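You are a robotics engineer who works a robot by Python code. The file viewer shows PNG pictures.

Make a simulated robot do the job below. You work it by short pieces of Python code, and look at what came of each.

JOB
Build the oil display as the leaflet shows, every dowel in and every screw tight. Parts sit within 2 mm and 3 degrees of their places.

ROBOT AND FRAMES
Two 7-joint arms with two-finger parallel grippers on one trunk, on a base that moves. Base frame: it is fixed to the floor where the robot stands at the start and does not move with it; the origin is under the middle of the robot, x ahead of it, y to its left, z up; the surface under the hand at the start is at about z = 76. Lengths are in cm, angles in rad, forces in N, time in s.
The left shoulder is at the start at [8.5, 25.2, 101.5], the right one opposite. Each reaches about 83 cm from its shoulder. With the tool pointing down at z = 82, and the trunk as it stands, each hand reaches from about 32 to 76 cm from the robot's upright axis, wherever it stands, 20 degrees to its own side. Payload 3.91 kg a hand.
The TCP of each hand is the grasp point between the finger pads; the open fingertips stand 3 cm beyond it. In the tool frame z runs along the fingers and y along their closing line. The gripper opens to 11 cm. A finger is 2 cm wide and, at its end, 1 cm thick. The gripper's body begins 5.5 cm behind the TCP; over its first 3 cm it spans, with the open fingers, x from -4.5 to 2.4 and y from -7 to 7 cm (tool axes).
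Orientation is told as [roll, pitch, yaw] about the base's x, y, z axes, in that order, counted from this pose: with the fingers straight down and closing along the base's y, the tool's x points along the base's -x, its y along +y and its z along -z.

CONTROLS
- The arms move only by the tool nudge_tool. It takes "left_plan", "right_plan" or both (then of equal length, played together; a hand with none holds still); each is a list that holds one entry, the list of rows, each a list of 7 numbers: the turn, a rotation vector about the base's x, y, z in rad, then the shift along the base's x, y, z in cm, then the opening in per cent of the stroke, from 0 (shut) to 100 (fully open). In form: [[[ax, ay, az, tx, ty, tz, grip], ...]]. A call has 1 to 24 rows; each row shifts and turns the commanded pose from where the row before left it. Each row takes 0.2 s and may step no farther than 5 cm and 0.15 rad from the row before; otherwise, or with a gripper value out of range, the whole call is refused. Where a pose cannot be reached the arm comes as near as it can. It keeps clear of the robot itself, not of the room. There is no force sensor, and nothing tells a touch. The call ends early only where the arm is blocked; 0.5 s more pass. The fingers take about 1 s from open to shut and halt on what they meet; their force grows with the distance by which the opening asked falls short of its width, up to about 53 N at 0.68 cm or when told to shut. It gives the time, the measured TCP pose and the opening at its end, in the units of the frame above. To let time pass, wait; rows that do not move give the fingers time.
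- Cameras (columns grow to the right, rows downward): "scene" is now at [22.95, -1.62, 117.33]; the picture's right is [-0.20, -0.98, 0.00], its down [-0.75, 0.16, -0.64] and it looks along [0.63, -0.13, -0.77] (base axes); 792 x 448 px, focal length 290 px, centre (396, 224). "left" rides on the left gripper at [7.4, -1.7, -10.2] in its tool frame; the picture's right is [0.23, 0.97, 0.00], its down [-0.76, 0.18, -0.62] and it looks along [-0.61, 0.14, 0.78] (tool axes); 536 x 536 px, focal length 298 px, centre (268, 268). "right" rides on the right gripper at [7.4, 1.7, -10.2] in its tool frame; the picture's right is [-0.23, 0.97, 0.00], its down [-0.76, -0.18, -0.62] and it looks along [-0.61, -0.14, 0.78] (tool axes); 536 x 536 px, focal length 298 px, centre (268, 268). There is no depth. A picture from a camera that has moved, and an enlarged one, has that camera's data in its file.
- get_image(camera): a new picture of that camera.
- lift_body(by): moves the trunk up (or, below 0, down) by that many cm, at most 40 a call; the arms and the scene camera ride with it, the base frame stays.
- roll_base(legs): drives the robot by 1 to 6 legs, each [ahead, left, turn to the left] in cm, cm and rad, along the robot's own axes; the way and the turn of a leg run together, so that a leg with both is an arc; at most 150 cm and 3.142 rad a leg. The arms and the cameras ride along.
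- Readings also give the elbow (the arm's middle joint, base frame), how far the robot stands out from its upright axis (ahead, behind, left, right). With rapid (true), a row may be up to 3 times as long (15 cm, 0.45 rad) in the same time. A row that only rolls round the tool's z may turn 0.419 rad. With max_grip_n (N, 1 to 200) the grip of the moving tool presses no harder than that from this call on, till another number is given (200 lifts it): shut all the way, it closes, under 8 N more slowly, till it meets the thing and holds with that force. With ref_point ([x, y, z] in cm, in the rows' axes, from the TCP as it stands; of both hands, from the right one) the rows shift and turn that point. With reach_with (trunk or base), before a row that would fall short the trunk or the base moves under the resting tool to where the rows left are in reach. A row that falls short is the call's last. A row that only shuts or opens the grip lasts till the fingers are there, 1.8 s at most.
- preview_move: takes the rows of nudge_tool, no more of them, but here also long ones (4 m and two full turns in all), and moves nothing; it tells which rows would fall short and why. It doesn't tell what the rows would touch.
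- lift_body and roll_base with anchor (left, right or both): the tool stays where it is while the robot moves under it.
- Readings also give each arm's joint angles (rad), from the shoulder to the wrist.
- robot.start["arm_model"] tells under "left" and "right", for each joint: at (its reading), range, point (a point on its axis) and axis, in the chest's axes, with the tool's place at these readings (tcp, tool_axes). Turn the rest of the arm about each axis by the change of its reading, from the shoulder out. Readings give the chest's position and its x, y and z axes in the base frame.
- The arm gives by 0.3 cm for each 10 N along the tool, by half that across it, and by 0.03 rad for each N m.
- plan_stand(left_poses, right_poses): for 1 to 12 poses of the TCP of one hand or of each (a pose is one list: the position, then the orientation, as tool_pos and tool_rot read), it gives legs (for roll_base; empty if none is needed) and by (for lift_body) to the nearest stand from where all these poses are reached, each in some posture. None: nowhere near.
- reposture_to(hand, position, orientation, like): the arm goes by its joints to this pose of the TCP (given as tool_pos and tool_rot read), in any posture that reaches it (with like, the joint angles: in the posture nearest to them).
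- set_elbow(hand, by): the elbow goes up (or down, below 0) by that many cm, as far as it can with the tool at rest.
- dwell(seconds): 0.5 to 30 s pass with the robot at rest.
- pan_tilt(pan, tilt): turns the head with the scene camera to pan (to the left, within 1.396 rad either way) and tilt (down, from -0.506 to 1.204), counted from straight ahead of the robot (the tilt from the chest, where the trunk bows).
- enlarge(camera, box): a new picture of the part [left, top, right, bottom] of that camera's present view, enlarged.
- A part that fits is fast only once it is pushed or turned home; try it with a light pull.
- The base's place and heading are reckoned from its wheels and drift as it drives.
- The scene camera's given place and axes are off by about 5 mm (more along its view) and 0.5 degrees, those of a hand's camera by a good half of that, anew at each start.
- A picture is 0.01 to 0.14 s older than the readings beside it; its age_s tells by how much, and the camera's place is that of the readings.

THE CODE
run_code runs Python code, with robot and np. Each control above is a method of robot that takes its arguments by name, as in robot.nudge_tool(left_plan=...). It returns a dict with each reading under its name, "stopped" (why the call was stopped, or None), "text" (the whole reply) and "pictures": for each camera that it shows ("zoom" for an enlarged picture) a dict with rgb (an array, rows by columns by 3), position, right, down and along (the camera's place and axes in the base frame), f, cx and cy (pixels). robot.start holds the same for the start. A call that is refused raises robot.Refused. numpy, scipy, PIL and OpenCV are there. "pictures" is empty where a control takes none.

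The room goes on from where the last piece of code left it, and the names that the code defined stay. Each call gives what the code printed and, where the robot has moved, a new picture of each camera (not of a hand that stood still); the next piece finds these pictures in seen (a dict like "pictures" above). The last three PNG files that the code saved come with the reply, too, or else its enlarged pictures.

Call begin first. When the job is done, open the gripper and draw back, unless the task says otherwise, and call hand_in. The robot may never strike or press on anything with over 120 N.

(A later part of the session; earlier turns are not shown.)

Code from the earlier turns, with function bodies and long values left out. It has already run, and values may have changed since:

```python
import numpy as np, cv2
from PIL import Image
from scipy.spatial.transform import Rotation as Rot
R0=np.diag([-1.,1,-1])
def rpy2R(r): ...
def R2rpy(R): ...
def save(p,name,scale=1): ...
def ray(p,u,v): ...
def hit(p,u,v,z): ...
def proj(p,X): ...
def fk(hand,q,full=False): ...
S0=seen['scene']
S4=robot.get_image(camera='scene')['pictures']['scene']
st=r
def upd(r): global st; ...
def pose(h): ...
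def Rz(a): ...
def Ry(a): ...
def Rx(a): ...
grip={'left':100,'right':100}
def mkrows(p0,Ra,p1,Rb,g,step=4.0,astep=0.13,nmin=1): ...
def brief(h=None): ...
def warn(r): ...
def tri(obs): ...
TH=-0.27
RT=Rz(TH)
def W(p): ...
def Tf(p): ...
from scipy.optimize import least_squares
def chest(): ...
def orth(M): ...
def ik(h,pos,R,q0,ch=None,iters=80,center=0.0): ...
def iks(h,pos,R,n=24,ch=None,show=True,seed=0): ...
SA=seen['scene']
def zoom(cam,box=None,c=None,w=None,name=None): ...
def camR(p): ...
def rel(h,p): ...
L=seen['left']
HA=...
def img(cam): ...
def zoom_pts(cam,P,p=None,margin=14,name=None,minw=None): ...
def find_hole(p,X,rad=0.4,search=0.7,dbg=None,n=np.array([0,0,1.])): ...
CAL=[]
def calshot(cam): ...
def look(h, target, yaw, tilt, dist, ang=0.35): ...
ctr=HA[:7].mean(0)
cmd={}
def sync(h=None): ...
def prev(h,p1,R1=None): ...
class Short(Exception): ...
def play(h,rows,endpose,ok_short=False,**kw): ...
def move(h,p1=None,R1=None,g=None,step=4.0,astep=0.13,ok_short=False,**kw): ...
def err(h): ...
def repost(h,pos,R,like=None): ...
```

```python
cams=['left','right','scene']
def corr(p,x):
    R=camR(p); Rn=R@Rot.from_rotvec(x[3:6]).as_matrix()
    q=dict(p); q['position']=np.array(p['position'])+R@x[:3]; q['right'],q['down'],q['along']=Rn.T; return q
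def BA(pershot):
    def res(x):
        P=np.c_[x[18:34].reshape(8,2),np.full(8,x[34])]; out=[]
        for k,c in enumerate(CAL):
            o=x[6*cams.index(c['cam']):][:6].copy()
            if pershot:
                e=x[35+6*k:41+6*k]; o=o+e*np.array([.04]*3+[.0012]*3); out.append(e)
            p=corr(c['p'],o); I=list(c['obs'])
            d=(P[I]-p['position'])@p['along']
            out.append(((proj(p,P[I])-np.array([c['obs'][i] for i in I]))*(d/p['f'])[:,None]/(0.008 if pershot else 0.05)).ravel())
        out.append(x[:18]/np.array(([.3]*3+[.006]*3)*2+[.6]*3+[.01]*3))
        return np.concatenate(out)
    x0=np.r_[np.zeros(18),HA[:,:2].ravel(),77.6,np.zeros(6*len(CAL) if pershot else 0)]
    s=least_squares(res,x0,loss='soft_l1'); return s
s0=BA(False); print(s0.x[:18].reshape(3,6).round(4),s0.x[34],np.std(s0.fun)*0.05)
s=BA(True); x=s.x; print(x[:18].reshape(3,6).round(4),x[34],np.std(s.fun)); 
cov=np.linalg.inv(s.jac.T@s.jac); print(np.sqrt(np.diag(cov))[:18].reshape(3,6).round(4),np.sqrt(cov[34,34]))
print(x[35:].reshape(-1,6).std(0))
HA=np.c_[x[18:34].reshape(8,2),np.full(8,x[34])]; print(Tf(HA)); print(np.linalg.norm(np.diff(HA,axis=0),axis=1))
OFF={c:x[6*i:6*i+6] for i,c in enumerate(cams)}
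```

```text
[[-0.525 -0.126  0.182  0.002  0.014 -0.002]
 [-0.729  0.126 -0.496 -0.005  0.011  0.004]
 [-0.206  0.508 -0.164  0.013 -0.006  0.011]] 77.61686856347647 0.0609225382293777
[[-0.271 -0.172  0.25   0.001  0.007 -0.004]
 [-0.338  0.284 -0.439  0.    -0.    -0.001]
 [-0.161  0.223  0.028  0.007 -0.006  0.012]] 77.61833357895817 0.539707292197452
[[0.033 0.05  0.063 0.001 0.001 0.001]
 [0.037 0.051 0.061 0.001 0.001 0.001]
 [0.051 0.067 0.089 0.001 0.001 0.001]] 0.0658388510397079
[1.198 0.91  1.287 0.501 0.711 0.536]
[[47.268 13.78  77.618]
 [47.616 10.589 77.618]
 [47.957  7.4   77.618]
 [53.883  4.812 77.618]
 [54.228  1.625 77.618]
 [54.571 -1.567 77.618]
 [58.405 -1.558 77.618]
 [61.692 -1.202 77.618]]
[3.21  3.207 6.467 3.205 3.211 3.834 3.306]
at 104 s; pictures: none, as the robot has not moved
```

```python
for k,c in enumerate(CAL):
    p=corr(c['p'],OFF[c['cam']]); I=list(c['obs'])
    P=np.array([hit(p,*c['obs'][i],HA[0,2]) for i in I]); d=Tf(P-HA[I])
    e=x[35+6*k:41+6*k]; R=camR(c['p'])
    print(c['cam'],d.mean(0)[:2].round(3),'sd',d.std(0)[:2].round(3),'shift',Tf(R@e[:3]*.04).round(3),'rot',Tf(R@e[3:]*.0012).round(4))
zoom('left',[90,160,190,260],name='a.png');zoom('left',[345,215,445,315],name='b.png')
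```

```text
left [ 0.003 -0.045] sd [0.003 0.013] shift [-0.018  0.03   0.058] rot [ 0.001 -0.    -0.001]
scene [-0.015  0.001] sd [0.001 0.002] shift [ 0.008  0.001 -0.004] rot [ 0. -0. -0.]
left [0.062 0.041] sd [0.006 0.005] shift [-0.037 -0.02   0.008] rot [-0.     0.001 -0.001]
left [-0.061  0.004] sd [0.004 0.003] shift [ 0.05  -0.012 -0.006] rot [ 0.    -0.001  0.   ]
left [0.027 0.051] sd [0.026 0.011] shift [ 0.031 -0.044 -0.091] rot [-0.001  0.001 -0.002]
left [-0.019 -0.034] sd [0.012 0.004] shift [-0.006  0.031  0.029] rot [ 0.    -0.     0.001]
left [ 0.043 -0.047] sd [0.011 0.005] shift [-0.051  0.069  0.035] rot [0.    0.    0.001]
left [-0.034  0.156] sd [0.002 0.006] shift [ 0.028 -0.107  0.015] rot [-0.001 -0.    -0.   ]
left [-0.052  0.016] sd [0.001 0.007] shift [ 0.028 -0.007 -0.024] rot [-0.    -0.001  0.   ]
left [-0.035  0.073] sd [0.008 0.003] shift [ 0.016 -0.043  0.024] rot [-0.001 -0.001  0.   ]
left [ 0.048 -0.02 ] sd [0.007 0.012] shift [-0.033  0.028 -0.04 ] rot [-0.  0.  0.]
left [-0.028  0.084] sd [0.013 0.019] shift [ 0.028 -0.065 -0.073] rot [-0.001 -0.     0.   ]
left [ 0.058 -0.128] sd [0.003 0.005] shift [-0.054  0.095  0.028] rot [ 0.001  0.    -0.   ]
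scene [-0.018 -0.015] sd [0.001 0.001] shift [ 0.011  0.006 -0.005] rot [ 0. -0.  0.]
scene [-0.032 -0.033] sd [0.003 0.001] shift [ 0.021  0.009 -0.01 ] rot [ 0.001 -0.    -0.   ]
scene [-0.115  0.015] sd [0.003 0.003] shift [ 0.044 -0.012 -0.009] rot [ 0.    -0.001 -0.   ]
scene [ 0.016 -0.022] sd [0.003 0.003] shift [-0.022  0.008  0.026] rot [0. 0. 0.]
scene [ 0.019 -0.112] sd [0.002 0.003] shift [-0.018  0.032  0.021] rot [0.001 0.    0.   ]
scene [-0.062  0.065] sd [0.006 0.004] shift [ 0.015 -0.018  0.007] rot [-0.001 -0.001 -0.   ]
right [ 0.052 -0.024] sd [0.002 0.01 ] shift [-0.044  0.017  0.039] rot [ 0.     0.001 -0.001]
right [0.131 0.045] sd [0.017 0.03 ] shift [-0.046 -0.035 -0.098] rot [-0.001  0.     0.001]
right [-0.049 -0.076] sd [0.01  0.012] shift [ 0.059  0.06  -0.065] rot [ 0.001 -0.     0.   ]
right [0.007 0.05 ] sd [0.002 0.008] shift [-0.001 -0.025 -0.013] rot [-0.001  0.     0.   ]
right [-0.061 -0.11 ] sd [0.012 0.038] shift [0.011 0.006 0.065] rot [ 0.002 -0.    -0.002]
right [ 0.101 -0.026] sd [0.005 0.006] shift [-0.053  0.018 -0.008] rot [0.    0.001 0.001]
right [-0.092  0.111] sd [0.014 0.022] shift [ 0.063 -0.084  0.097] rot [-0.001 -0.001 -0.001]
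right [ 0.085 -0.01 ] sd [0.004 0.013] shift [-0.041  0.007 -0.026] rot [-0.     0.001  0.001]
right [-0.118 -0.119] sd [0.02  0.021] shift [0.069 0.127 0.109] rot [ 0.001 -0.001 -0.   ]
right [0.079 0.076] sd [0.022 0.021] shift [-0.056 -0.041 -0.094] rot [-0.001  0.001 -0.   ]
right [-0.046 -0.114] sd [0.005 0.005] shift [ 0.024  0.04  -0.002] rot [ 0.002 -0.001  0.001]
at 104 s; pictures: a.png, b.png
```

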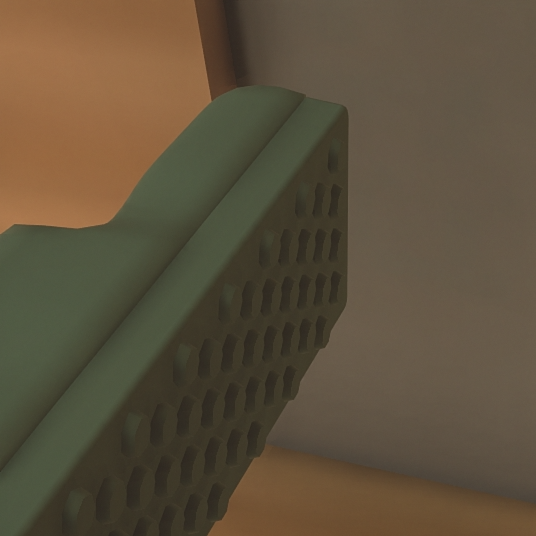

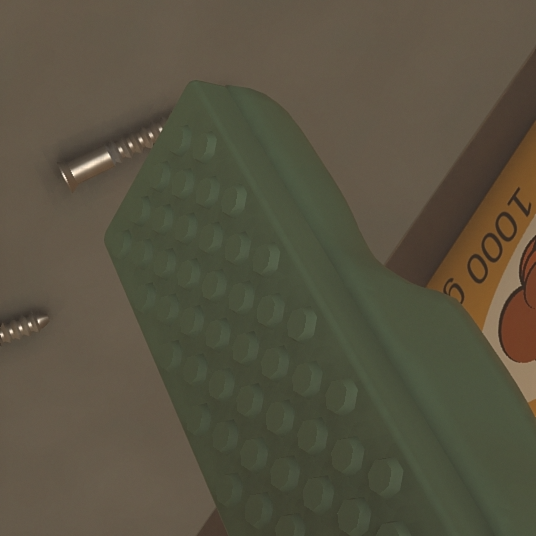

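```python
CT={}
for h in('left','right'):
    A=[];B=[];F=[]
    for c in CAL:
        if c['cam']!=h: continue
        tp=np.array(c['st'][h+'_tool_pos']);tR=rpy2R(c['st'][h+'_tool_rot'])
        A.append(tR.T@(c['p']['position']-tp));B.append(tR.T@camR(c['p']))
        C=orth(np.array(c['st']['chest axes']).T); pf,Rf=fk(h,c['st'][h+'_joint angles']); pf=np.array(c['st']['chest position'])+C@pf;Rf=C@Rf
        F.append(np.r_[Rf.T@(c['p']['position']-pf),Rf.T@(tp-pf)])
    A=np.array(A);Bm=orth(np.mean(B,0)); print(h,A.mean(0),A.std(0),np.std([Rot.from_matrix(Bm.T@b).as_rotvec() for b in B],0)*1000)
    print(' via fk',np.mean(F,0),np.std(F,0))
    CT[h]=(A.mean(0),Bm)
def toolcam(h,p,off=None):
    q=dict(p); q['position']=CT[h][0]; q['right'],q['down'],q['along']=CT[h][1].T
    return corr(q,OFF[h] if off is None else off)
def hitp(p,u,v,n,d):
    r_=ray(p,u,v);o=p['position'];n=np.array(n,float); return o+r_*(d-o@n)/(r_@n)
za=zoom('right',[110,205,210,305],name='a.png');zb=zoom('right',[365,160,465,260],name='b.png')
for off in(np.zeros(6),OFF['left'],s0.x[:6]):
    tc=toolcam('left',L,off)
    print([hitp(tc,u,v,[0,1,0],y).round(2) for u,v,y in[(154.7,179.6,-5.55),(154.7,217.3,-5.55),(381.2,230.1,5.55),(364.6,259.4,5.55)]])
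```

```text
left [  7.425  -1.605 -10.475] [0.095 0.103 0.055] [1.365 0.95  2.024]
 via fk [  7.408  -1.579 -10.524  -0.018   0.032  -0.051] [0.095 0.1   0.059 0.069 0.066 0.055]
right [  7.376   1.757 -10.288] [0.107 0.103 0.105] [1.563 1.258 1.459]
 via fk [  7.43    1.724 -10.307   0.055  -0.023  -0.016] [0.071 0.114 0.077 0.076 0.104 0.107]
[array([ 0.88, -5.55,  3.09]), array([-1.16, -5.55,  3.07]), array([1.24, 5.55, 2.12]), array([-0.65,  5.55,  2.18])]
[array([ 1.09, -5.55,  2.77]), array([-0.88, -5.55,  2.81]), array([1.07, 5.55, 2.75]), array([-0.85,  5.55,  2.78])]
[array([ 1.29, -5.55,  2.25]), array([-0.62, -5.55,  2.31]), array([0.96, 5.55, 2.85]), array([-0.99,  5.55,  2.88])]
at 104 s; pictures: a.png, b.png
```

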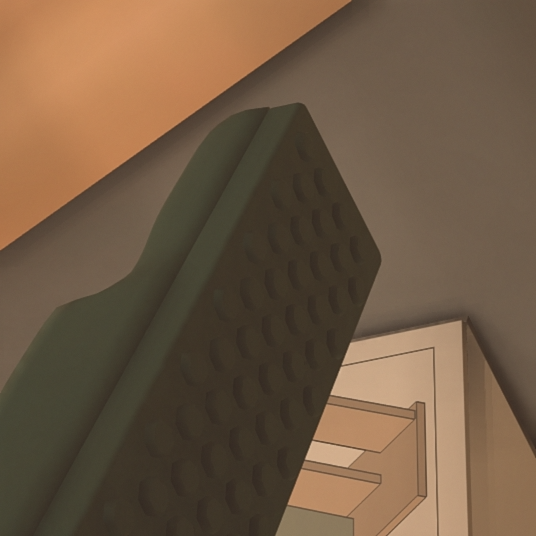

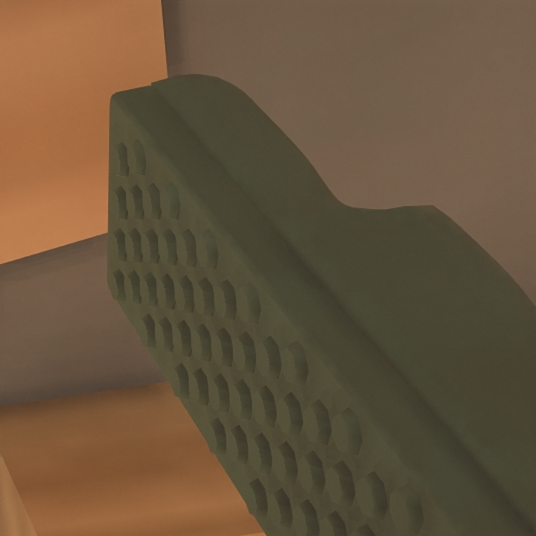

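```python
def fix(cam,p): return corr(p,OFF[cam])
def pnp_tool(h,z,obs,P):
    # true tool pose from known points
    p0=fix(h,z); I=list(obs); U=np.array([obs[i] for i in I])
    f=lambda x:np.r_[(proj(corr(p0,x),P[I])-U).ravel()/0.3,x[3:]/0.002]
    s=least_squares(f,np.zeros(6)); pc=corr(p0,s.x); tc=toolcam(h,z)
    R=camR(pc)@camR(tc).T; return pc['position']-R@tc['position'],R
p,R=look('right',ctr,0.3,0,25,.3)
def rep(tag):
    calshot('right'); c=CAL.pop(); tp,tR=pnp_tool('right',c['p'],c['obs'],HA)
    pp=c['p']['position']-camR(c['p'])@CT['right'][1].T@CT['right'][0]
    print(tag,'cmd',Tf(cmd['right'][0]-p).round(2),'read',Tf(pose('right')[0]-p).round(3),'pic',Tf(pp-p).round(3),'true',Tf(tp-p).round(3),'rot read',err('right')[1],'true',Tf(Rot.from_matrix(tR@R.T).as_rotvec()).round(3),'chest',st['chest position'][2])
move('right',p,R); rep('a'); upd(robot.dwell(seconds=1)); rep('dwell');upd(robot.dwell(seconds=1)); rep('dwell')
for d in([0.05,0,0],[0.1,0,0],[0.2,0,0],[0.1,0,0],[0,0,0],[0,0.1,0],[0,0.2,0],[0,0.1,0],[0,0,0],[0,0,-2],[0,0,0],[3,0,0],[0,0,0],[0,3,0],[0,0,0]):
    move('right',p+W(d)); rep('m')
Image.new('RGB',(8,8)).save('a.png')
```

```text
a cmd [0. 0. 0.] read [-0.082 -0.258 -0.133] pic [-0.168 -0.16  -0.169] true [-0.169 -0.25  -0.19 ] rot read [-0.001  0.002  0.004] true [0.    0.002 0.005] chest 110.07
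dwell cmd [0. 0. 0.] read [-0.052 -0.291 -0.133] pic [-0.135 -0.186 -0.166] true [-0.137 -0.277 -0.177] rot read [-0.001  0.001  0.004] true [ 0.001 -0.     0.002] chest 110.07
dwell cmd [0. 0. 0.] read [-0.042 -0.289 -0.133] pic [-0.135 -0.187 -0.167] true [-0.135 -0.278 -0.178] rot read [-0.001  0.001  0.003] true [ 0.001 -0.     0.002] chest 110.07
m cmd [ 0.05 -0.    0.  ] read [ 0.046 -0.233 -0.203] pic [-0.035 -0.318 -0.166] true [-0.021 -0.267 -0.173] rot read [-0.001  0.001  0.003] true [-0.     0.001  0.002] chest 110.07
m cmd [ 0.1 -0.   0. ] read [ 0.036 -0.236 -0.203] pic [-0.038 -0.307 -0.167] true [-0.028 -0.262 -0.177] rot read [-0.001  0.001  0.004] true [0.    0.001 0.002] chest 110.07
m cmd [0.2 0.  0. ] read [ 0.173 -0.167 -0.063] pic [ 0.196 -0.196 -0.138] true [ 0.085 -0.28  -0.179] rot read [-0.001  0.001  0.003] true [0.001 0.001 0.003] chest 110.07
m cmd [ 0.1 -0.   0. ] read [ 0.024 -0.229 -0.153] pic [-0.157 -0.16  -0.153] true [-0.021 -0.17  -0.186] rot read [-0.001  0.001  0.003] true [0.    0.001 0.002] chest 110.07
m cmd [0. 0. 0.] read [-0.012 -0.249 -0.163] pic [-0.15  -0.225 -0.225] true [-0.144 -0.167 -0.185] rot read [-0.001  0.001  0.004] true [0.001 0.001 0.003] chest 110.07
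m cmd [-0.   0.1  0. ] read [ 0.    -0.256 -0.153] pic [-0.148 -0.224 -0.224] true [-0.135 -0.173 -0.177] rot read [-0.001  0.001  0.004] true [0.001 0.001 0.003] chest 110.07
m cmd [0.  0.2 0. ] read [ 0.124 -0.066 -0.103] pic [ 0.103 -0.128 -0.114] true [-0.011 -0.072 -0.166] rot read [-0.001  0.001  0.003] true [0.    0.001 0.002] chest 110.07
m cmd [-0.   0.1  0. ] read [-0.147 -0.172 -0.213] pic [-0.136 -0.183 -0.281] true [-0.157 -0.163 -0.187] rot read [-0.001  0.001  0.004] true [0.    0.    0.003] chest 110.07
m cmd [0. 0. 0.] read [-0.138 -0.17  -0.203] pic [-0.124 -0.181 -0.27 ] true [-0.142 -0.163 -0.172] rot read [-0.001  0.001  0.004] true [0.    0.    0.003] chest 110.07
m cmd [ 0.  0. -2.] read [-0.111 -0.266 -2.013] pic [-0.136 -0.289 -2.049] true [ 0.059 -0.134 -1.952] rot read [-0.001  0.001  0.004] true [-0.    -0.     0.003] chest 110.55
m cmd [0. 0. 0.] read [-0.101 -0.191 -0.303] pic [-0.191 -0.244 -0.109] true [-0.113 -0.178 -0.187] rot read [-0.001  0.001  0.004] true [-0.     0.001  0.002] chest 110.44
m cmd [3. 0. 0.] read [ 2.885 -0.143 -0.143] pic [ 2.935 -0.151 -0.231] true [ 2.935 -0.157 -0.182] rot read [0.001 0.006 0.004] true [0.001 0.004 0.003] chest 110.44
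m cmd [0. 0. 0.] read [-0.113 -0.184 -0.173] pic [-0.088 -0.125 -0.119] true [-0.027 -0.161 -0.19 ] rot read [0.    0.    0.001] true [-0.    -0.     0.002] chest 109.99
m cmd [0. 3. 0.] read [ 0.11   2.835 -0.063] pic [ 0.146  2.775 -0.223] true [ 0.097  2.878 -0.167] rot read [-0.001  0.002  0.001] true [-0.001  0.002  0.002] chest 109.93
m cmd [0. 0. 0.] read [ 0.059 -0.167 -0.343] pic [-0.053 -0.17  -0.436] true [-0.014 -0.158 -0.339] rot read [0.    0.    0.003] true [0.    0.001 0.003] chest 110.55
at 116 s; pictures: scene, right, a.png
```

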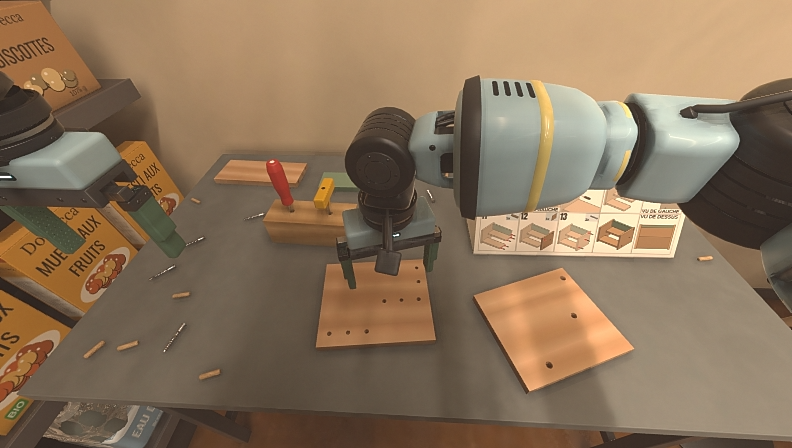

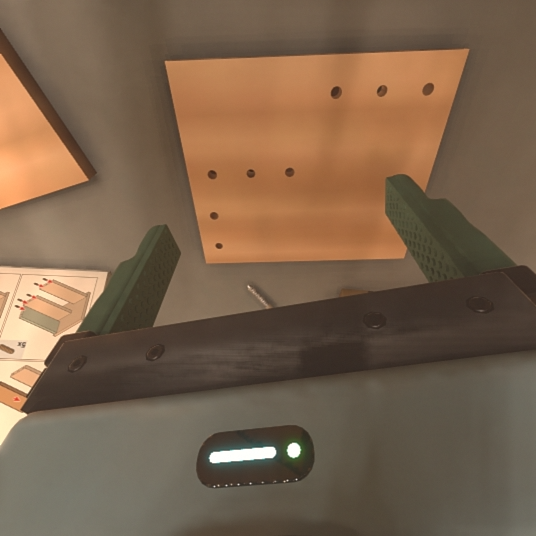

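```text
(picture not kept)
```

```python
move('right',W([44,-28,104]),RT@R0)
SC=fix('scene',img('scene')); 
upd(robot.pan_tilt(pan=0.75,tilt=0.35)); SD=fix('scene',img('scene')); save(SD,'a.png',1.5)
save(SA,'b.png',1.5); save(SC,'c.png',1.5)
upd(robot.pan_tilt(pan=0.05,tilt=0.8))
```

```text
at 121 s; pictures: scene, right, a.png, b.png, c.png
```

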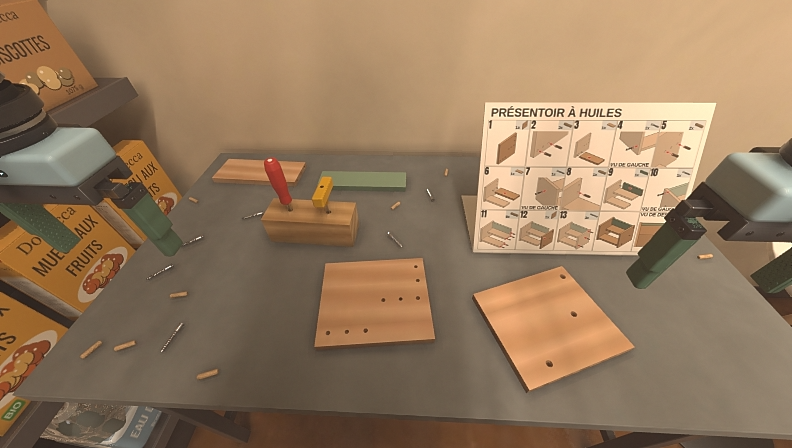

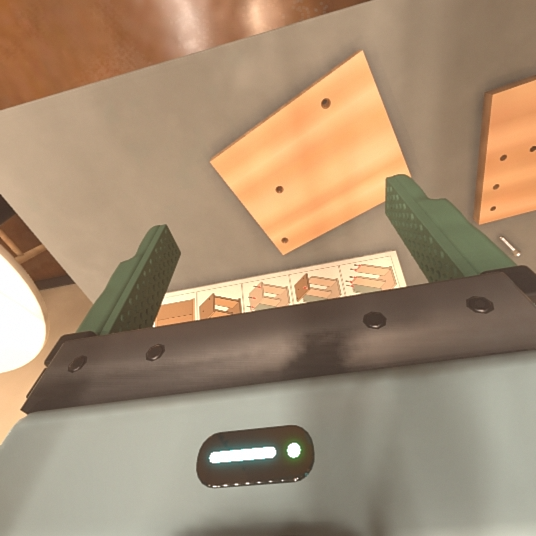

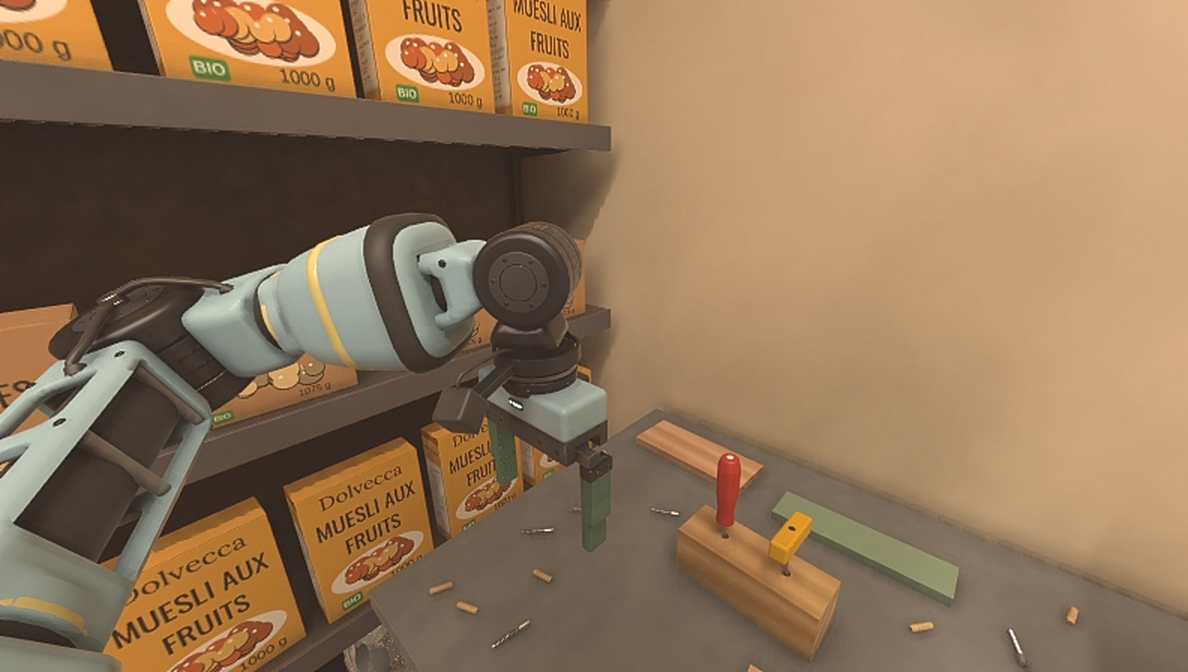

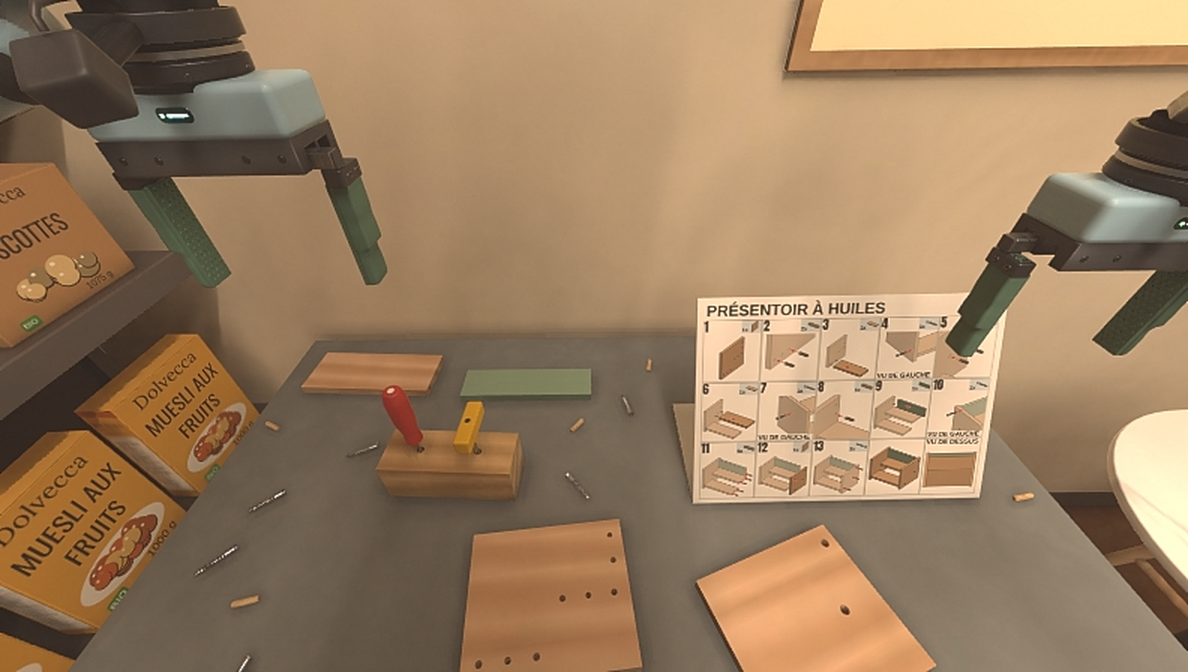

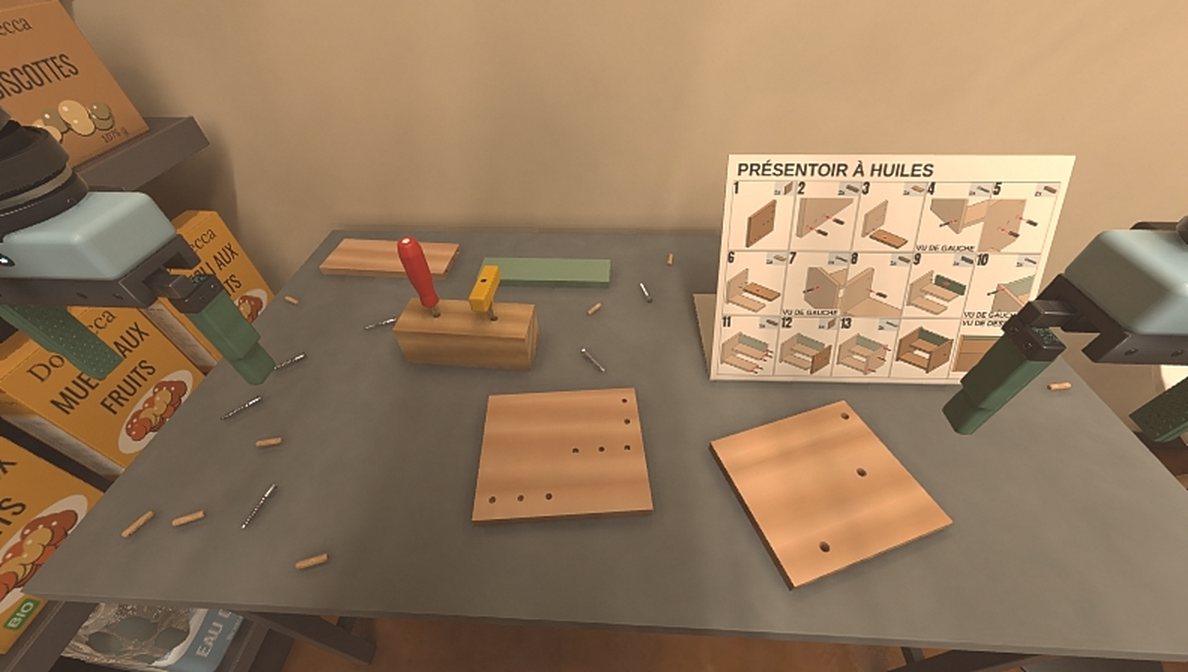

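```python
SAf=fix('scene',SA); S0f=fix('scene',S0); S4f=fix('scene',S4)
def t15(*o):
    X,e=tri([(p,u/1.5,v/1.5) for p,u,v in o]); return Tf(X).round(1),e
print('rack corner top',t15((SD,610,310),(SC,193,116),(S4f,104,104)))
print('red top',t15((SD,729,458),(SC,406,241),(SAf,391,390)))
print('yellow top',t15((SD,791,528),(SC,485,280),(SAf,467,422)))
print('block corner',t15((SD,678,531),(SC,392,329),(SAf,376,470)), t15((SD,841,582),(SC,537,305),(SAf,519,432)))
print('leaf TL',t15((SC,729,155),(SAf,697,298),(S0f,524*1.5,19*1.5)),'TR',t15((SC,1076,155),(S0f,786*1.5,19*1.5),(S4f,819,68)))
for n,uv in dict(BL=(332,231),FL=(20,592),F=(1100,637),back=(700,232),leafBL=(711,379),foot=(694,295)).items(): print(n,Tf(hit(SC,uv[0]/1.5,uv[1]/1.5,76)).round(1))
for n,uv in dict(A=[(473,520),(652,510),(634,388),(488,396)],B=[(710,443),(843,401),(952,521),(793,585)],s1=[(320,267),(345,239),(460,243)],rail=[(609,259),(609,281),(486,257)]).items(): print(n,[Tf(hit(SC,u/1.5,v/1.5,77.6)).round(1)[:2].tolist() for u,v in uv])
for uv in [(311,561),(187,518),(138,524),(268,442),(291,300),(594,309),(669,259),(1059,386),(259,506),(241,408),(288,361),(380,323),(593,361),(645,292)]: print(Tf(hit(SC,uv[0]/1.5,uv[1]/1.5,76.4)).round(1))
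```

```text
rack corner top (array([ 99.2,  70.8, 101.1]), [[1.3, -0.3], [-0.7, -0.2], [-0.7, 1.2]])
red top (array([72.6, 27.2, 95. ]), [[0.4, -0.6], [0.2, 0.7], [-0.4, 0.1]])
yellow top (array([71.5, 18. , 89.9]), [[1.0, 0.1], [-0.9, 0.6], [0.0, -0.3]])
block corner (array([68.5, 31.6, 83.1]), [[0.7, -1.2], [0.3, 1.1], [-0.5, 0.3]]) (array([75.9, 12.4, 81.8]), [[0.5, -0.2], [-0.5, 0.4], [0.2, -0.1]])
leaf TL (array([ 81.7, -13.3, 102.7]), [[-0.0, -0.3], [0.2, 0.1], [-0.2, 0.2]]) TR (array([ 82.2, -55.4, 102.7]), [[0.9, 0.3], [-0.9, -0.0], [-0.1, -0.2]])
BL [104.9  61.2  76. ]
FL [36.2 61.  76. ]
F [ 37.3 -46.   76. ]
back [106.8 -17.   76. ]
leafBL [ 67.3 -13.8  76. ]
foot [ 86.2 -13.5  76. ]
A [[44.9, 15.5], [46.9, -4.3], [63.9, -2.5], [61.8, 17.5]]
B [[55.7, -11.8], [62.8, -30.5], [47.1, -36.7], [40.0, -17.8]]
s1 [[90.1, 55.6], [99.5, 55.2], [98.8, 31.4]]
rail [[94.3, 1.7], [87.7, 1.6], [94.2, 25.1]]
[40.4 32.  76.4]
[44.2 48.6 76.4]
[43.3 53.8 76.4]
[54.2 45.  76.4]
[82.  57.3 76.4]
[81.5  3.9 76.4]
[96.4 -9.8 76.4]
[ 67.6 -62.3  76.4]
[45.9 41.2 76.4]
[59.2 51.9 76.4]
[68.  50.  76.4]
[76.8 39.2 76.4]
[69.8  3.5 76.4]
[86.3 -4.8 76.4]
at 121 s; pictures: none, as the robot has not moved
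```

```python
tR=RT@Rz(2.0)@Ry(-0.75)@R0; tp=W([30,-45,95])
print(prev('right',tp,tR)); o=iks('right',tp,tR)
tR=RT@Rz(2.3)@Ry(-0.6)@R0; tp=W([36,-42,94])
print(prev('right',tp,tR)); o=iks('right',tp,tR)
```

```text
every row is in reach
[ 1.01  2.08 -0.89  2.03 -0.59  1.45  0.98] marg 0.49 elbowT [  8. -56. 123.] wristT [ 35. -57. 109.]
[ 1.47  1.95 -1.14  2.03 -0.74  1.6   1.18] marg 0.41 elbowT [  5. -57. 116.] wristT [ 35. -57. 109.]
[ 1.65  1.93 -1.26  2.03  2.37 -1.65 -1.91] marg 0.36 elbowT [  5. -57. 114.] wristT [ 35. -57. 109.]
[ 2.53  0.06  1.88  2.03  0.78  1.66 -0.7 ] marg 0.35 elbowT [ 43. -30. 122.] wristT [ 35. -57. 109.]
[ 2.43  0.03  1.81  2.03 -2.31 -1.74  2.36] marg 0.27 elbowT [ 44. -29. 119.] wristT [ 35. -57. 109.]
[-0.7   1.22  1.32  2.03 -0.9   1.86  1.42] marg 0.14 elbowT [  5. -58. 106.] wristT [ 35. -57. 109.]
[-0.68  1.22  1.3   2.03  2.24 -1.87 -1.71] marg 0.14 elbowT [  5. -58. 105.] wristT [ 35. -57. 109.]
every row is in reach
[ 0.5   2.02 -0.3   2.01 -0.71  1.4   0.97] marg 0.50 elbowT [ 16. -56. 123.] wristT [ 43. -50. 110.]
[ 1.85  1.63 -1.32  2.01  2.16 -1.76 -1.86] marg 0.25 elbowT [ 14. -59. 110.] wristT [ 43. -50. 110.]
[ 1.88  1.63 -1.34  2.01 -0.98  1.76  1.28] marg 0.24 elbowT [ 14. -59. 110.] wristT [ 43. -50. 110.]
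[ 2.55 -0.18  1.99  2.01  0.84  1.55 -0.72] marg 0.22 elbowT [ 43. -22. 123.] wristT [ 43. -50. 110.]
[ 2.45 -0.22  1.89  2.01 -2.24 -1.63  2.35] marg 0.18 elbowT [ 44. -21. 120.] wristT [ 43. -50. 110.]
[-0.31  1.49  0.9   2.01 -1.02  1.82  1.32] marg 0.18 elbowT [ 14. -59. 108.] wristT [ 43. -50. 110.]
[-0.29  1.49  0.87  2.01  2.12 -1.83 -1.82] marg 0.18 elbowT [ 14. -59. 108.] wristT [ 43. -50. 110.]
at 121 s; pictures: scene
```

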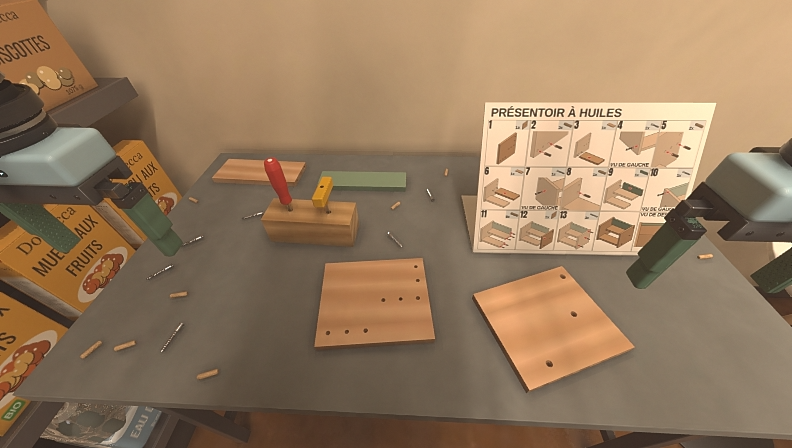

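```python
move('right',W([34,-40,100]),RT@Rz(2.0)@R0)
move('right',W([28,-42,92]),RT@Rz(2.0)@Ry(-0.9)@R0); brief('right')
p=fix('right',img('right')); d=p['rgb'].copy()
for X in range(-20,50,10):
    for Z in range(40,125,10):
        u,v=proj(p,W([X,0,Z])); cv2.circle(d,(int(u),int(v)),2,(255,255,0) if X else (255,0,0),-1)
        if Z==70 or X==30: cv2.putText(d,'%d,%d'%(X,Z),(int(u),int(v)),0,0.3,(255,255,255))
save(d[::-1,::-1].copy()[200:,:] if False else d[:340],'a.png',2); print(Tf(st['chest position']),Tf(p['position']))
```

```text
right [15.73, -48.18, 91.67] [-0.006, -0.903, 1.73] gap 10.98 q [2.183, 1.937, -1.782, 2.075, 2.349, -1.716, -1.834] elb [-11.93, -56.28, 107.22]
[ 10.771  -0.153 109.62 ] [ 32.009 -54.779  92.584]
at 127 s; pictures: scene, right, a.png
```

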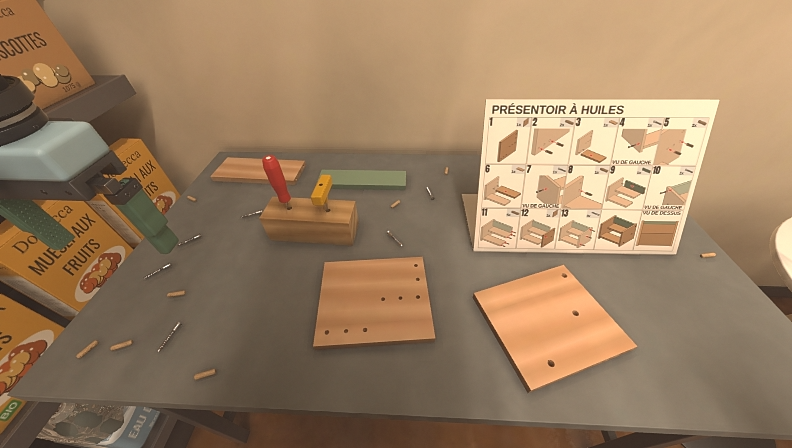

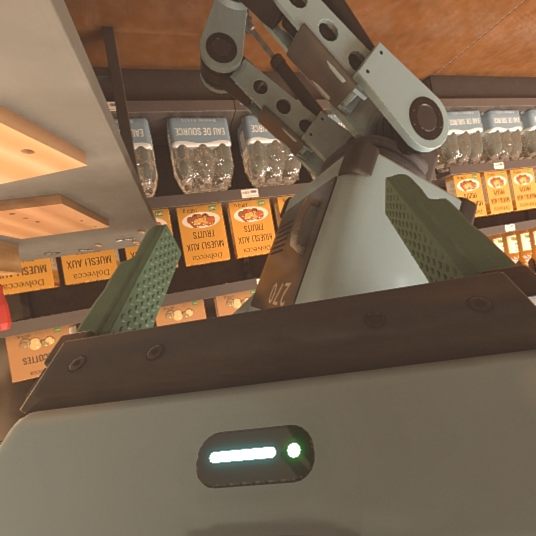

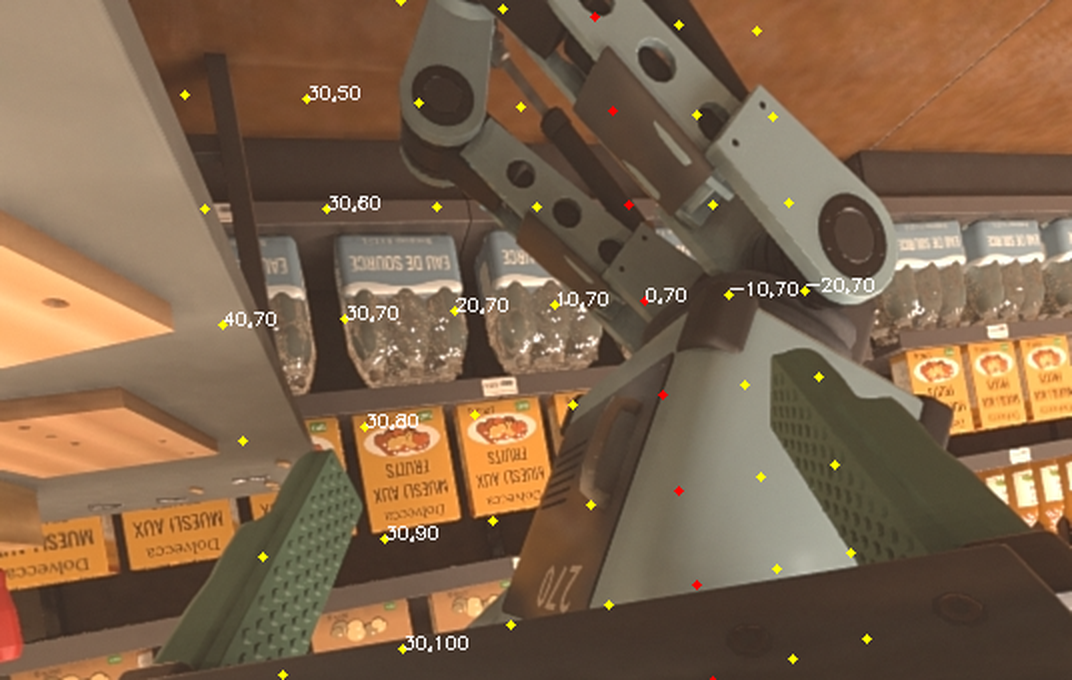

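```python
move('right',W([34,-40,100]),RT@Rz(2.0)@R0)
move('right',W([40,-30,102]),RT@R0)
def box(lo,hi): lo=np.array(lo,float);hi=np.array(hi,float); return ((lo+hi)/2,np.eye(3),(hi-lo)/2)
la=np.arctan2(82-67.3,102.7-76)
ENV=dict(table=box([36.3,-69,72],[106,61,76]),wall=box([106.3,-200,0],[120,200,250]),rack=box([-100,70,0],[101,110,200]),
  leaf=(np.array([74.65,-34.5,89.35]),Ry(la),np.array([0.4,21.2,15.4])),foot=box([67,-55.7,76],[86.4,-13.4,76.6]),strut=box([70,-37,76],[86,-32,92]),
  block=box([68,12,76],[76.5,32,83]),red=box([70.5,25,83],[74.5,29.5,95.3]),key=box([67,16.5,83],[76.5,19.7,90.2]),
  A=box([44.8,-4.5,76],[64,17.6,77.6]),B=box([40,-37,76],[63,-11.7,77.6]),poster=box([103,-130,135],[107,-25,220]))
def sdf(P,b):
    d=np.abs((P-b[0])@b[1])-b[2]; return np.linalg.norm(np.maximum(d,0),axis=-1)+np.minimum(d.max(-1),0)
def hand_spheres(h,gap):
    S=[];N=[]; cy=-1.7 if h=='left' else 1.7
    for s in(-1,1):
        for x in(-1,1):
            for z,t in((3,1),(1.5,1),(0,1.4),(-2.5,1.5),(-5.5,1.7)):
                for y in(gap/2,gap/2+t): S.append([x,s*y,z,0]);N.append('finger')
    for x in(-4.5,-1,2.4):
        for y in(-7,-3.5,0,3.5,7):
            for z in(-5.5,-8.5): S.append([x,y,z,0]);N.append('body')
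            S.append([x*1.05,y*.9,-11.5,0]);N.append('body')
    S+=[[0,0,-13,4.6],[0,0,-16,4.6],[0,0,-19,5.6],[8.3,cy,-11.6,3.0],[6,cy,-14.5,2.5]];N+=['wrist']*3+['cam']*2
    return np.array(S,float),N
def arm_spheres(pts):
    sh,el,wr=pts[1],pts[3],pts[5]
    S=[np.r_[sh+(el-sh)*t,7] for t in(.3,.6)]+[np.r_[el,7.5]]+[np.r_[el+(wr-el)*t,r] for t,r in((.25,6.3),(.45,6.3),(.6,7),(.75,7),(.88,5.5))]
    return np.array(S),['upper']*2+['elbow']+['fore']*5
def clear(h,pos,R,pts=None,gap=None,skip=(),fing=True):
    if gap is None: gap=grip[h]*0.11
    S,N=hand_spheres(h,gap); S[:,:3]=pos+S[:,:3]@R.T
    if pts is not None:
        S2,N2=arm_spheres(pts); S=np.r_[S,S2];N=N+N2
    N=np.array(N); P=Tf(S[:,:3]); out=[]
    for k,b in ENV.items():
        if k in skip: continue
        d=sdf(P,b)-S[:,3]
        if not fing or k=='table': d=np.where(N=='finger',99,d)
        i=d.argmin(); out.append((round(float(d[i]),1),k,str(N[i])))
    return sorted(out)
def chest_at(bx,by,z,hd=0):
    x=np.interp(z,[102.6,110,118.2,119.7,126],[6.7,6.0,3.3,2.6,-1.5]); a=np.interp(z,[102.6,110,118.2,119.7,126],[.61,.52,.40,.365,.134])
    return W(np.array([bx,by,0])+Rz(hd)@[x,0,z]),RT@Rz(hd)@Ry(a)
print(np.arcsin(-st['chest axes'][0][2]),st['chest position'])
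def tipP(tip,R,loc=(0,0,3)): return np.array(tip)-R@np.array(loc,float)
res=[]
for beta in(0.6,0.8,1.0):
    R=RT@Rz(np.pi/2+0.1)@Ry(beta)@R0; p=tipP(W([93.6,-32.5,76.3]),R,(-1,0,3))
    for bx,by,z in[(28,-15,106),(28,-25,106),(28,-35,106),(30,-25,110),(24,-28,104)]:
        for q,m,pts in iks('left',p,R,n=10,ch=chest_at(bx,by,z),show=False):
            c=clear('left',p,R,pts,gap=11); res.append((min(c[0][0],3)+min(m,.3)*5,beta,bx,by,z,q.round(2),round(m,2),c[:3],Tf(pts[3]).round(0)))
res.sort(key=lambda r:-r[0])
for r_ in res[:10]: print(r_)
```

```text
0.5263722810298567 [10.22, -2.88, 110.35]
(2.1, 1.0, 28, -25, 106, array([ 1.81,  0.2 , -1.47,  0.94, -0.94,  0.79, -1.18]), np.float64(0.6), [(0.6, 'strut', 'finger'), (0.7, 'foot', 'finger'), (1.0, 'leaf', 'fore')], array([68.,  4., 95.]))
(2.1, 1.0, 28, -25, 106, array([ 1.93,  0.19, -1.73,  0.94, -0.61,  0.7 , -1.31]), np.float64(0.59), [(0.6, 'strut', 'finger'), (0.7, 'foot', 'finger'), (0.8, 'leaf', 'fore')], array([68.,  4., 98.]))
(2.1, 1.0, 28, -25, 106, array([ 1.69,  0.17, -1.18,  0.94,  1.89, -0.91,  2.04]), np.float64(0.57), [(0.6, 'strut', 'finger'), (0.7, 'foot', 'finger'), (0.9, 'leaf', 'fore')], array([67.,  3., 92.]))
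(2.1, 1.0, 28, -25, 106, array([ 1.63,  0.14, -1.04,  0.94, -1.39,  0.97, -1.08]), np.float64(0.54), [(0.6, 'strut', 'finger'), (0.7, 'foot', 'finger'), (0.7, 'leaf', 'fore')], array([66.,  2., 90.]))
(2.1, 1.0, 30, -25, 110, array([ 1.82,  0.2 , -1.75,  0.96, -0.6 ,  0.64, -1.37]), np.float64(0.6), [(0.6, 'strut', 'finger'), (0.7, 'foot', 'finger'), (0.9, 'leaf', 'fore')], array([ 70.,   4., 100.]))
(2.1, 1.0, 30, -25, 110, array([ 1.57,  0.18, -1.2 ,  0.96,  1.87, -0.86,  2.  ]), np.float64(0.58), [(0.6, 'strut', 'finger'), (0.7, 'foot', 'finger'), (0.9, 'leaf', 'fore')], array([67.,  3., 93.]))
(2.0, 1.0, 30, -25, 110, array([ 1.48,  0.13, -0.98,  0.96, -1.48,  0.96, -1.11]), np.float64(0.53), [(0.5, 'leaf', 'fore'), (0.6, 'strut', 'finger'), (0.7, 'foot', 'finger')], array([66.,  2., 91.]))
(np.float64(1.871395035675029), 1.0, 28, -15, 106, array([ 1.88, -0.13, -1.65,  0.58, -0.7 ,  0.75, -1.29]), np.float64(0.27), [(0.5, 'leaf', 'fore'), (0.6, 'strut', 'finger'), (0.7, 'foot', 'finger')], array([68.,  3., 96.]))
(np.float64(1.8073242806383913), 1.0, 28, -15, 106, array([ 1.77, -0.14, -1.27,  0.58, -1.16,  0.85, -1.19]), np.float64(0.26), [(0.5, 'leaf', 'fore'), (0.6, 'strut', 'finger'), (0.7, 'foot', 'finger')], array([67.,  3., 94.]))
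(np.float64(1.7824615470540357), 1.0, 28, -15, 106, array([ 1.76, -0.14, -1.21,  0.58,  1.92, -0.87,  1.96]), np.float64(0.26), [(0.5, 'leaf', 'fore'), (0.6, 'strut', 'finger'), (0.7, 'foot', 'finger')], array([67.,  3., 94.]))
at 132 s; pictures: scene, right
```

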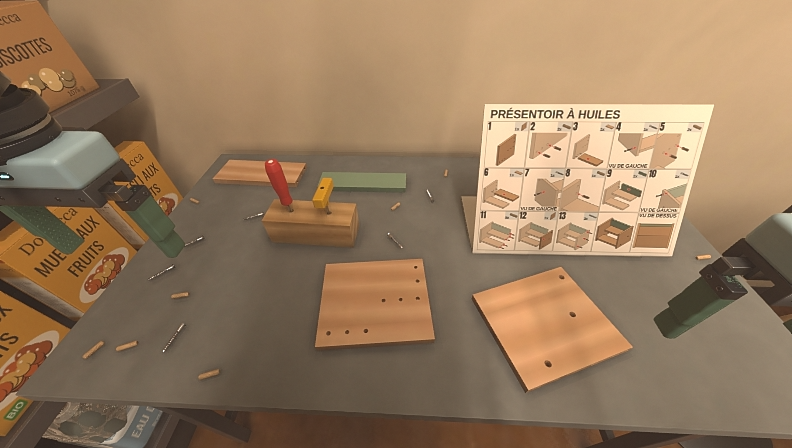

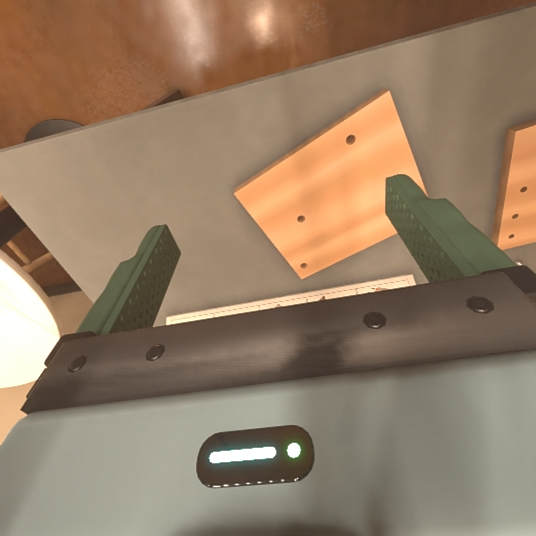

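```python
def absorb(h,a=0.3):
    q,Rq=pose(h); p,R=cmd[h]
    cmd[h]=(p+a*(q-p),Rot.from_rotvec(0.7*a*Rot.from_matrix(Rq@R.T).as_rotvec()).as_matrix()@R)
def path_check(h,p1,R1,n=None,skip=(),gap=None,fing=True):
    p0,Ra=cmd[h]; rv=Rot.from_matrix(R1@Ra.T).as_rotvec()
    n=n or max(2,int(max(np.linalg.norm(p1-p0)/3,np.linalg.norm(rv)/0.15))+1)
    q=np.array(st[h+'_joint angles']); worst=(99,); we=0
    for t in np.linspace(0,1,n+1)[1:]:
        p=p0+(p1-p0)*t; R=Rot.from_rotvec(rv*t).as_matrix()@Ra
        q,e,m,pts=ik(h,p,R,q,iters=25); we=max(we,e)
        c=clear(h,p,R,pts,gap=gap,skip=skip,fing=fing)[0]
        if c[0]<worst[0]: worst=c+(round(t,2),)
    return worst,round(we,2),round(m,2),q.round(2)
class Unsafe(Exception): pass
def go(h,pT=None,R=None,g=None,mc=1.0,skip=(),free=True,fing=True,step=4.0,astep=0.13,quiet=True,pv=True,**kw):
    p1=cmd[h][0] if pT is None else W(pT); R1=cmd[h][1] if R is None else R
    w=path_check(h,p1,R1,skip=skip,gap=max(grip[h],g or 0)*0.11 if st[h+'_finger_gap']<grip[h]*.11+.3 else st[h+'_finger_gap'],fing=fing)
    if not quiet: print(w)
    if w[0][0]<mc: raise Unsafe(str(w))
    if pv and (np.linalg.norm(p1-cmd[h][0])>3 or w[2]<0.1):
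        t=prev(h,p1,R1)
        if 'every' not in t: raise Unsafe(t)
    r=move(h,p1,R1,g,step,astep,**kw)
    if free: absorb(h)
    return r
def here(h): return Tf(cmd[h][0])
def TR(yaw=0,tilt=0): return RT@Rz(yaw)@Ry(tilt)@R0
def base_T(): b=st['robot x, y, heading']; return np.r_[Tf([b[0],b[1],0])[:2],b[2]-TH]
def drive(X,Y,hd=0,**kw):
    b=base_T(); d=Rz(-b[2])@np.array([X-b[0],Y-b[1],0])
    r=upd(robot.roll_base(legs=[[float(d[0]),float(d[1]),float(hd-b[2])]],**kw)); warn(r); sync(); print('base',base_T().round(3))
def trunk(z,**kw):
    r=upd(robot.lift_body(by=float(z-st['chest position'][2]),**kw)); warn(r); sync(); print('chest',st['chest position'][2])
def setgrip(h,g,f=None,n=1):
    grip[h]=g; kw={} if f is None else dict(max_grip_n=f)
    r=upd(robot.nudge_tool(**{h+'_plan':[[[0,0,0,0,0,0,float(g)]]*n]},**kw)); warn(r); return st[h+'_finger_gap']
def shot(cam): return fix(cam,img(cam))
def zshot(cam,P,margin=14,minw=None,name=None,p=None):
    if p is None: p=shot(cam)
    return fix(cam,zoom_pts(cam,np.atleast_2d(P),p=p,margin=margin,name=name,minw=minw))
def blank(): Image.new('RGB',(8,8)).save('a.png')
go('left',[44,30,106],TR(),g=40); go('right',[38,-32,102],TR(),g=40)
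drive(26,10); brief()
upd(robot.pan_tilt(pan=0.15,tilt=0.7))
```

```text
base [27.162 10.132 -0.001]
left [74.09, 21.55, 106.14] [0.001, -0.002, -0.276] gap 4.45 q [2.679, 1.155, -1.712, 2.162, 1.983, -1.765, 1.023] elb [63.01, 49.45, 118.04]
right [51.73, -37.23, 101.63] [-0.003, -0.003, -0.27] gap 4.44 q [2.307, 1.36, -1.346, 2.403, 1.923, -1.82, 1.093] elb [29.39, -56.9, 112.0]
at 137 s; pictures: scene, right, left
```

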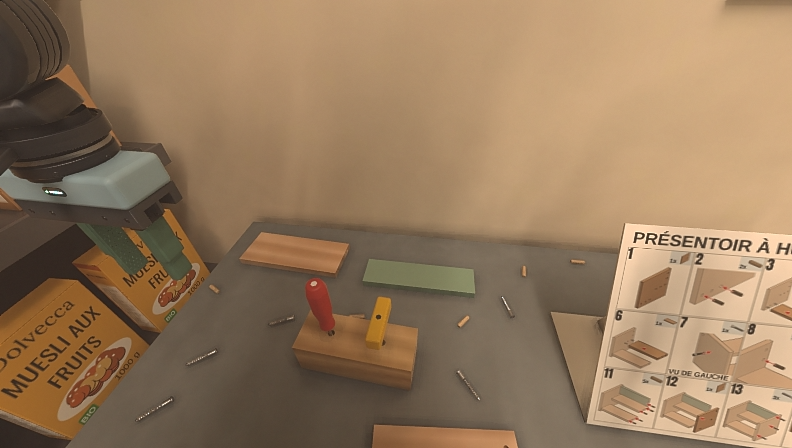

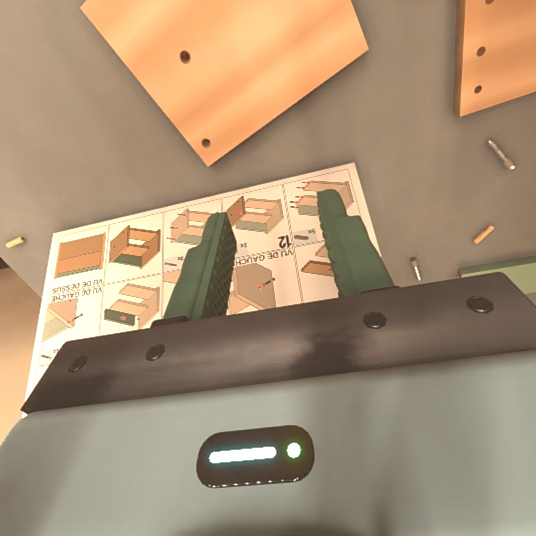

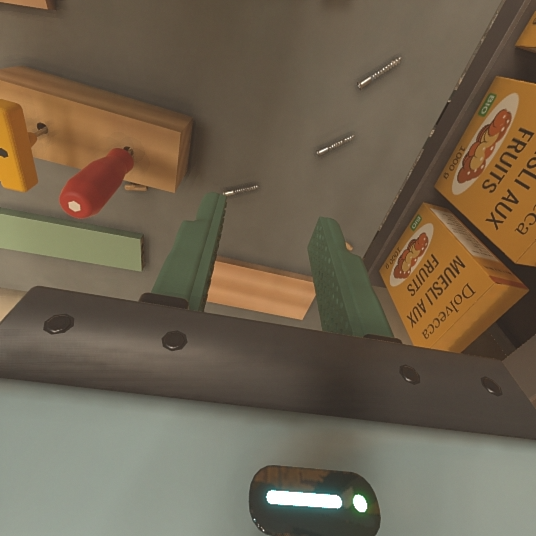

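```python
print(Tf(st['left_elbow']),st['stands out'])
upd(robot.pan_tilt(pan=1.3,tilt=0.35)); SE=shot('scene'); save(SE,'a.png',1.3)
```

```text
[ 47.891  64.574 117.82 ] [43.7, 30.4, 61.3, 63.9]
at 139 s; pictures: scene, a.png
```

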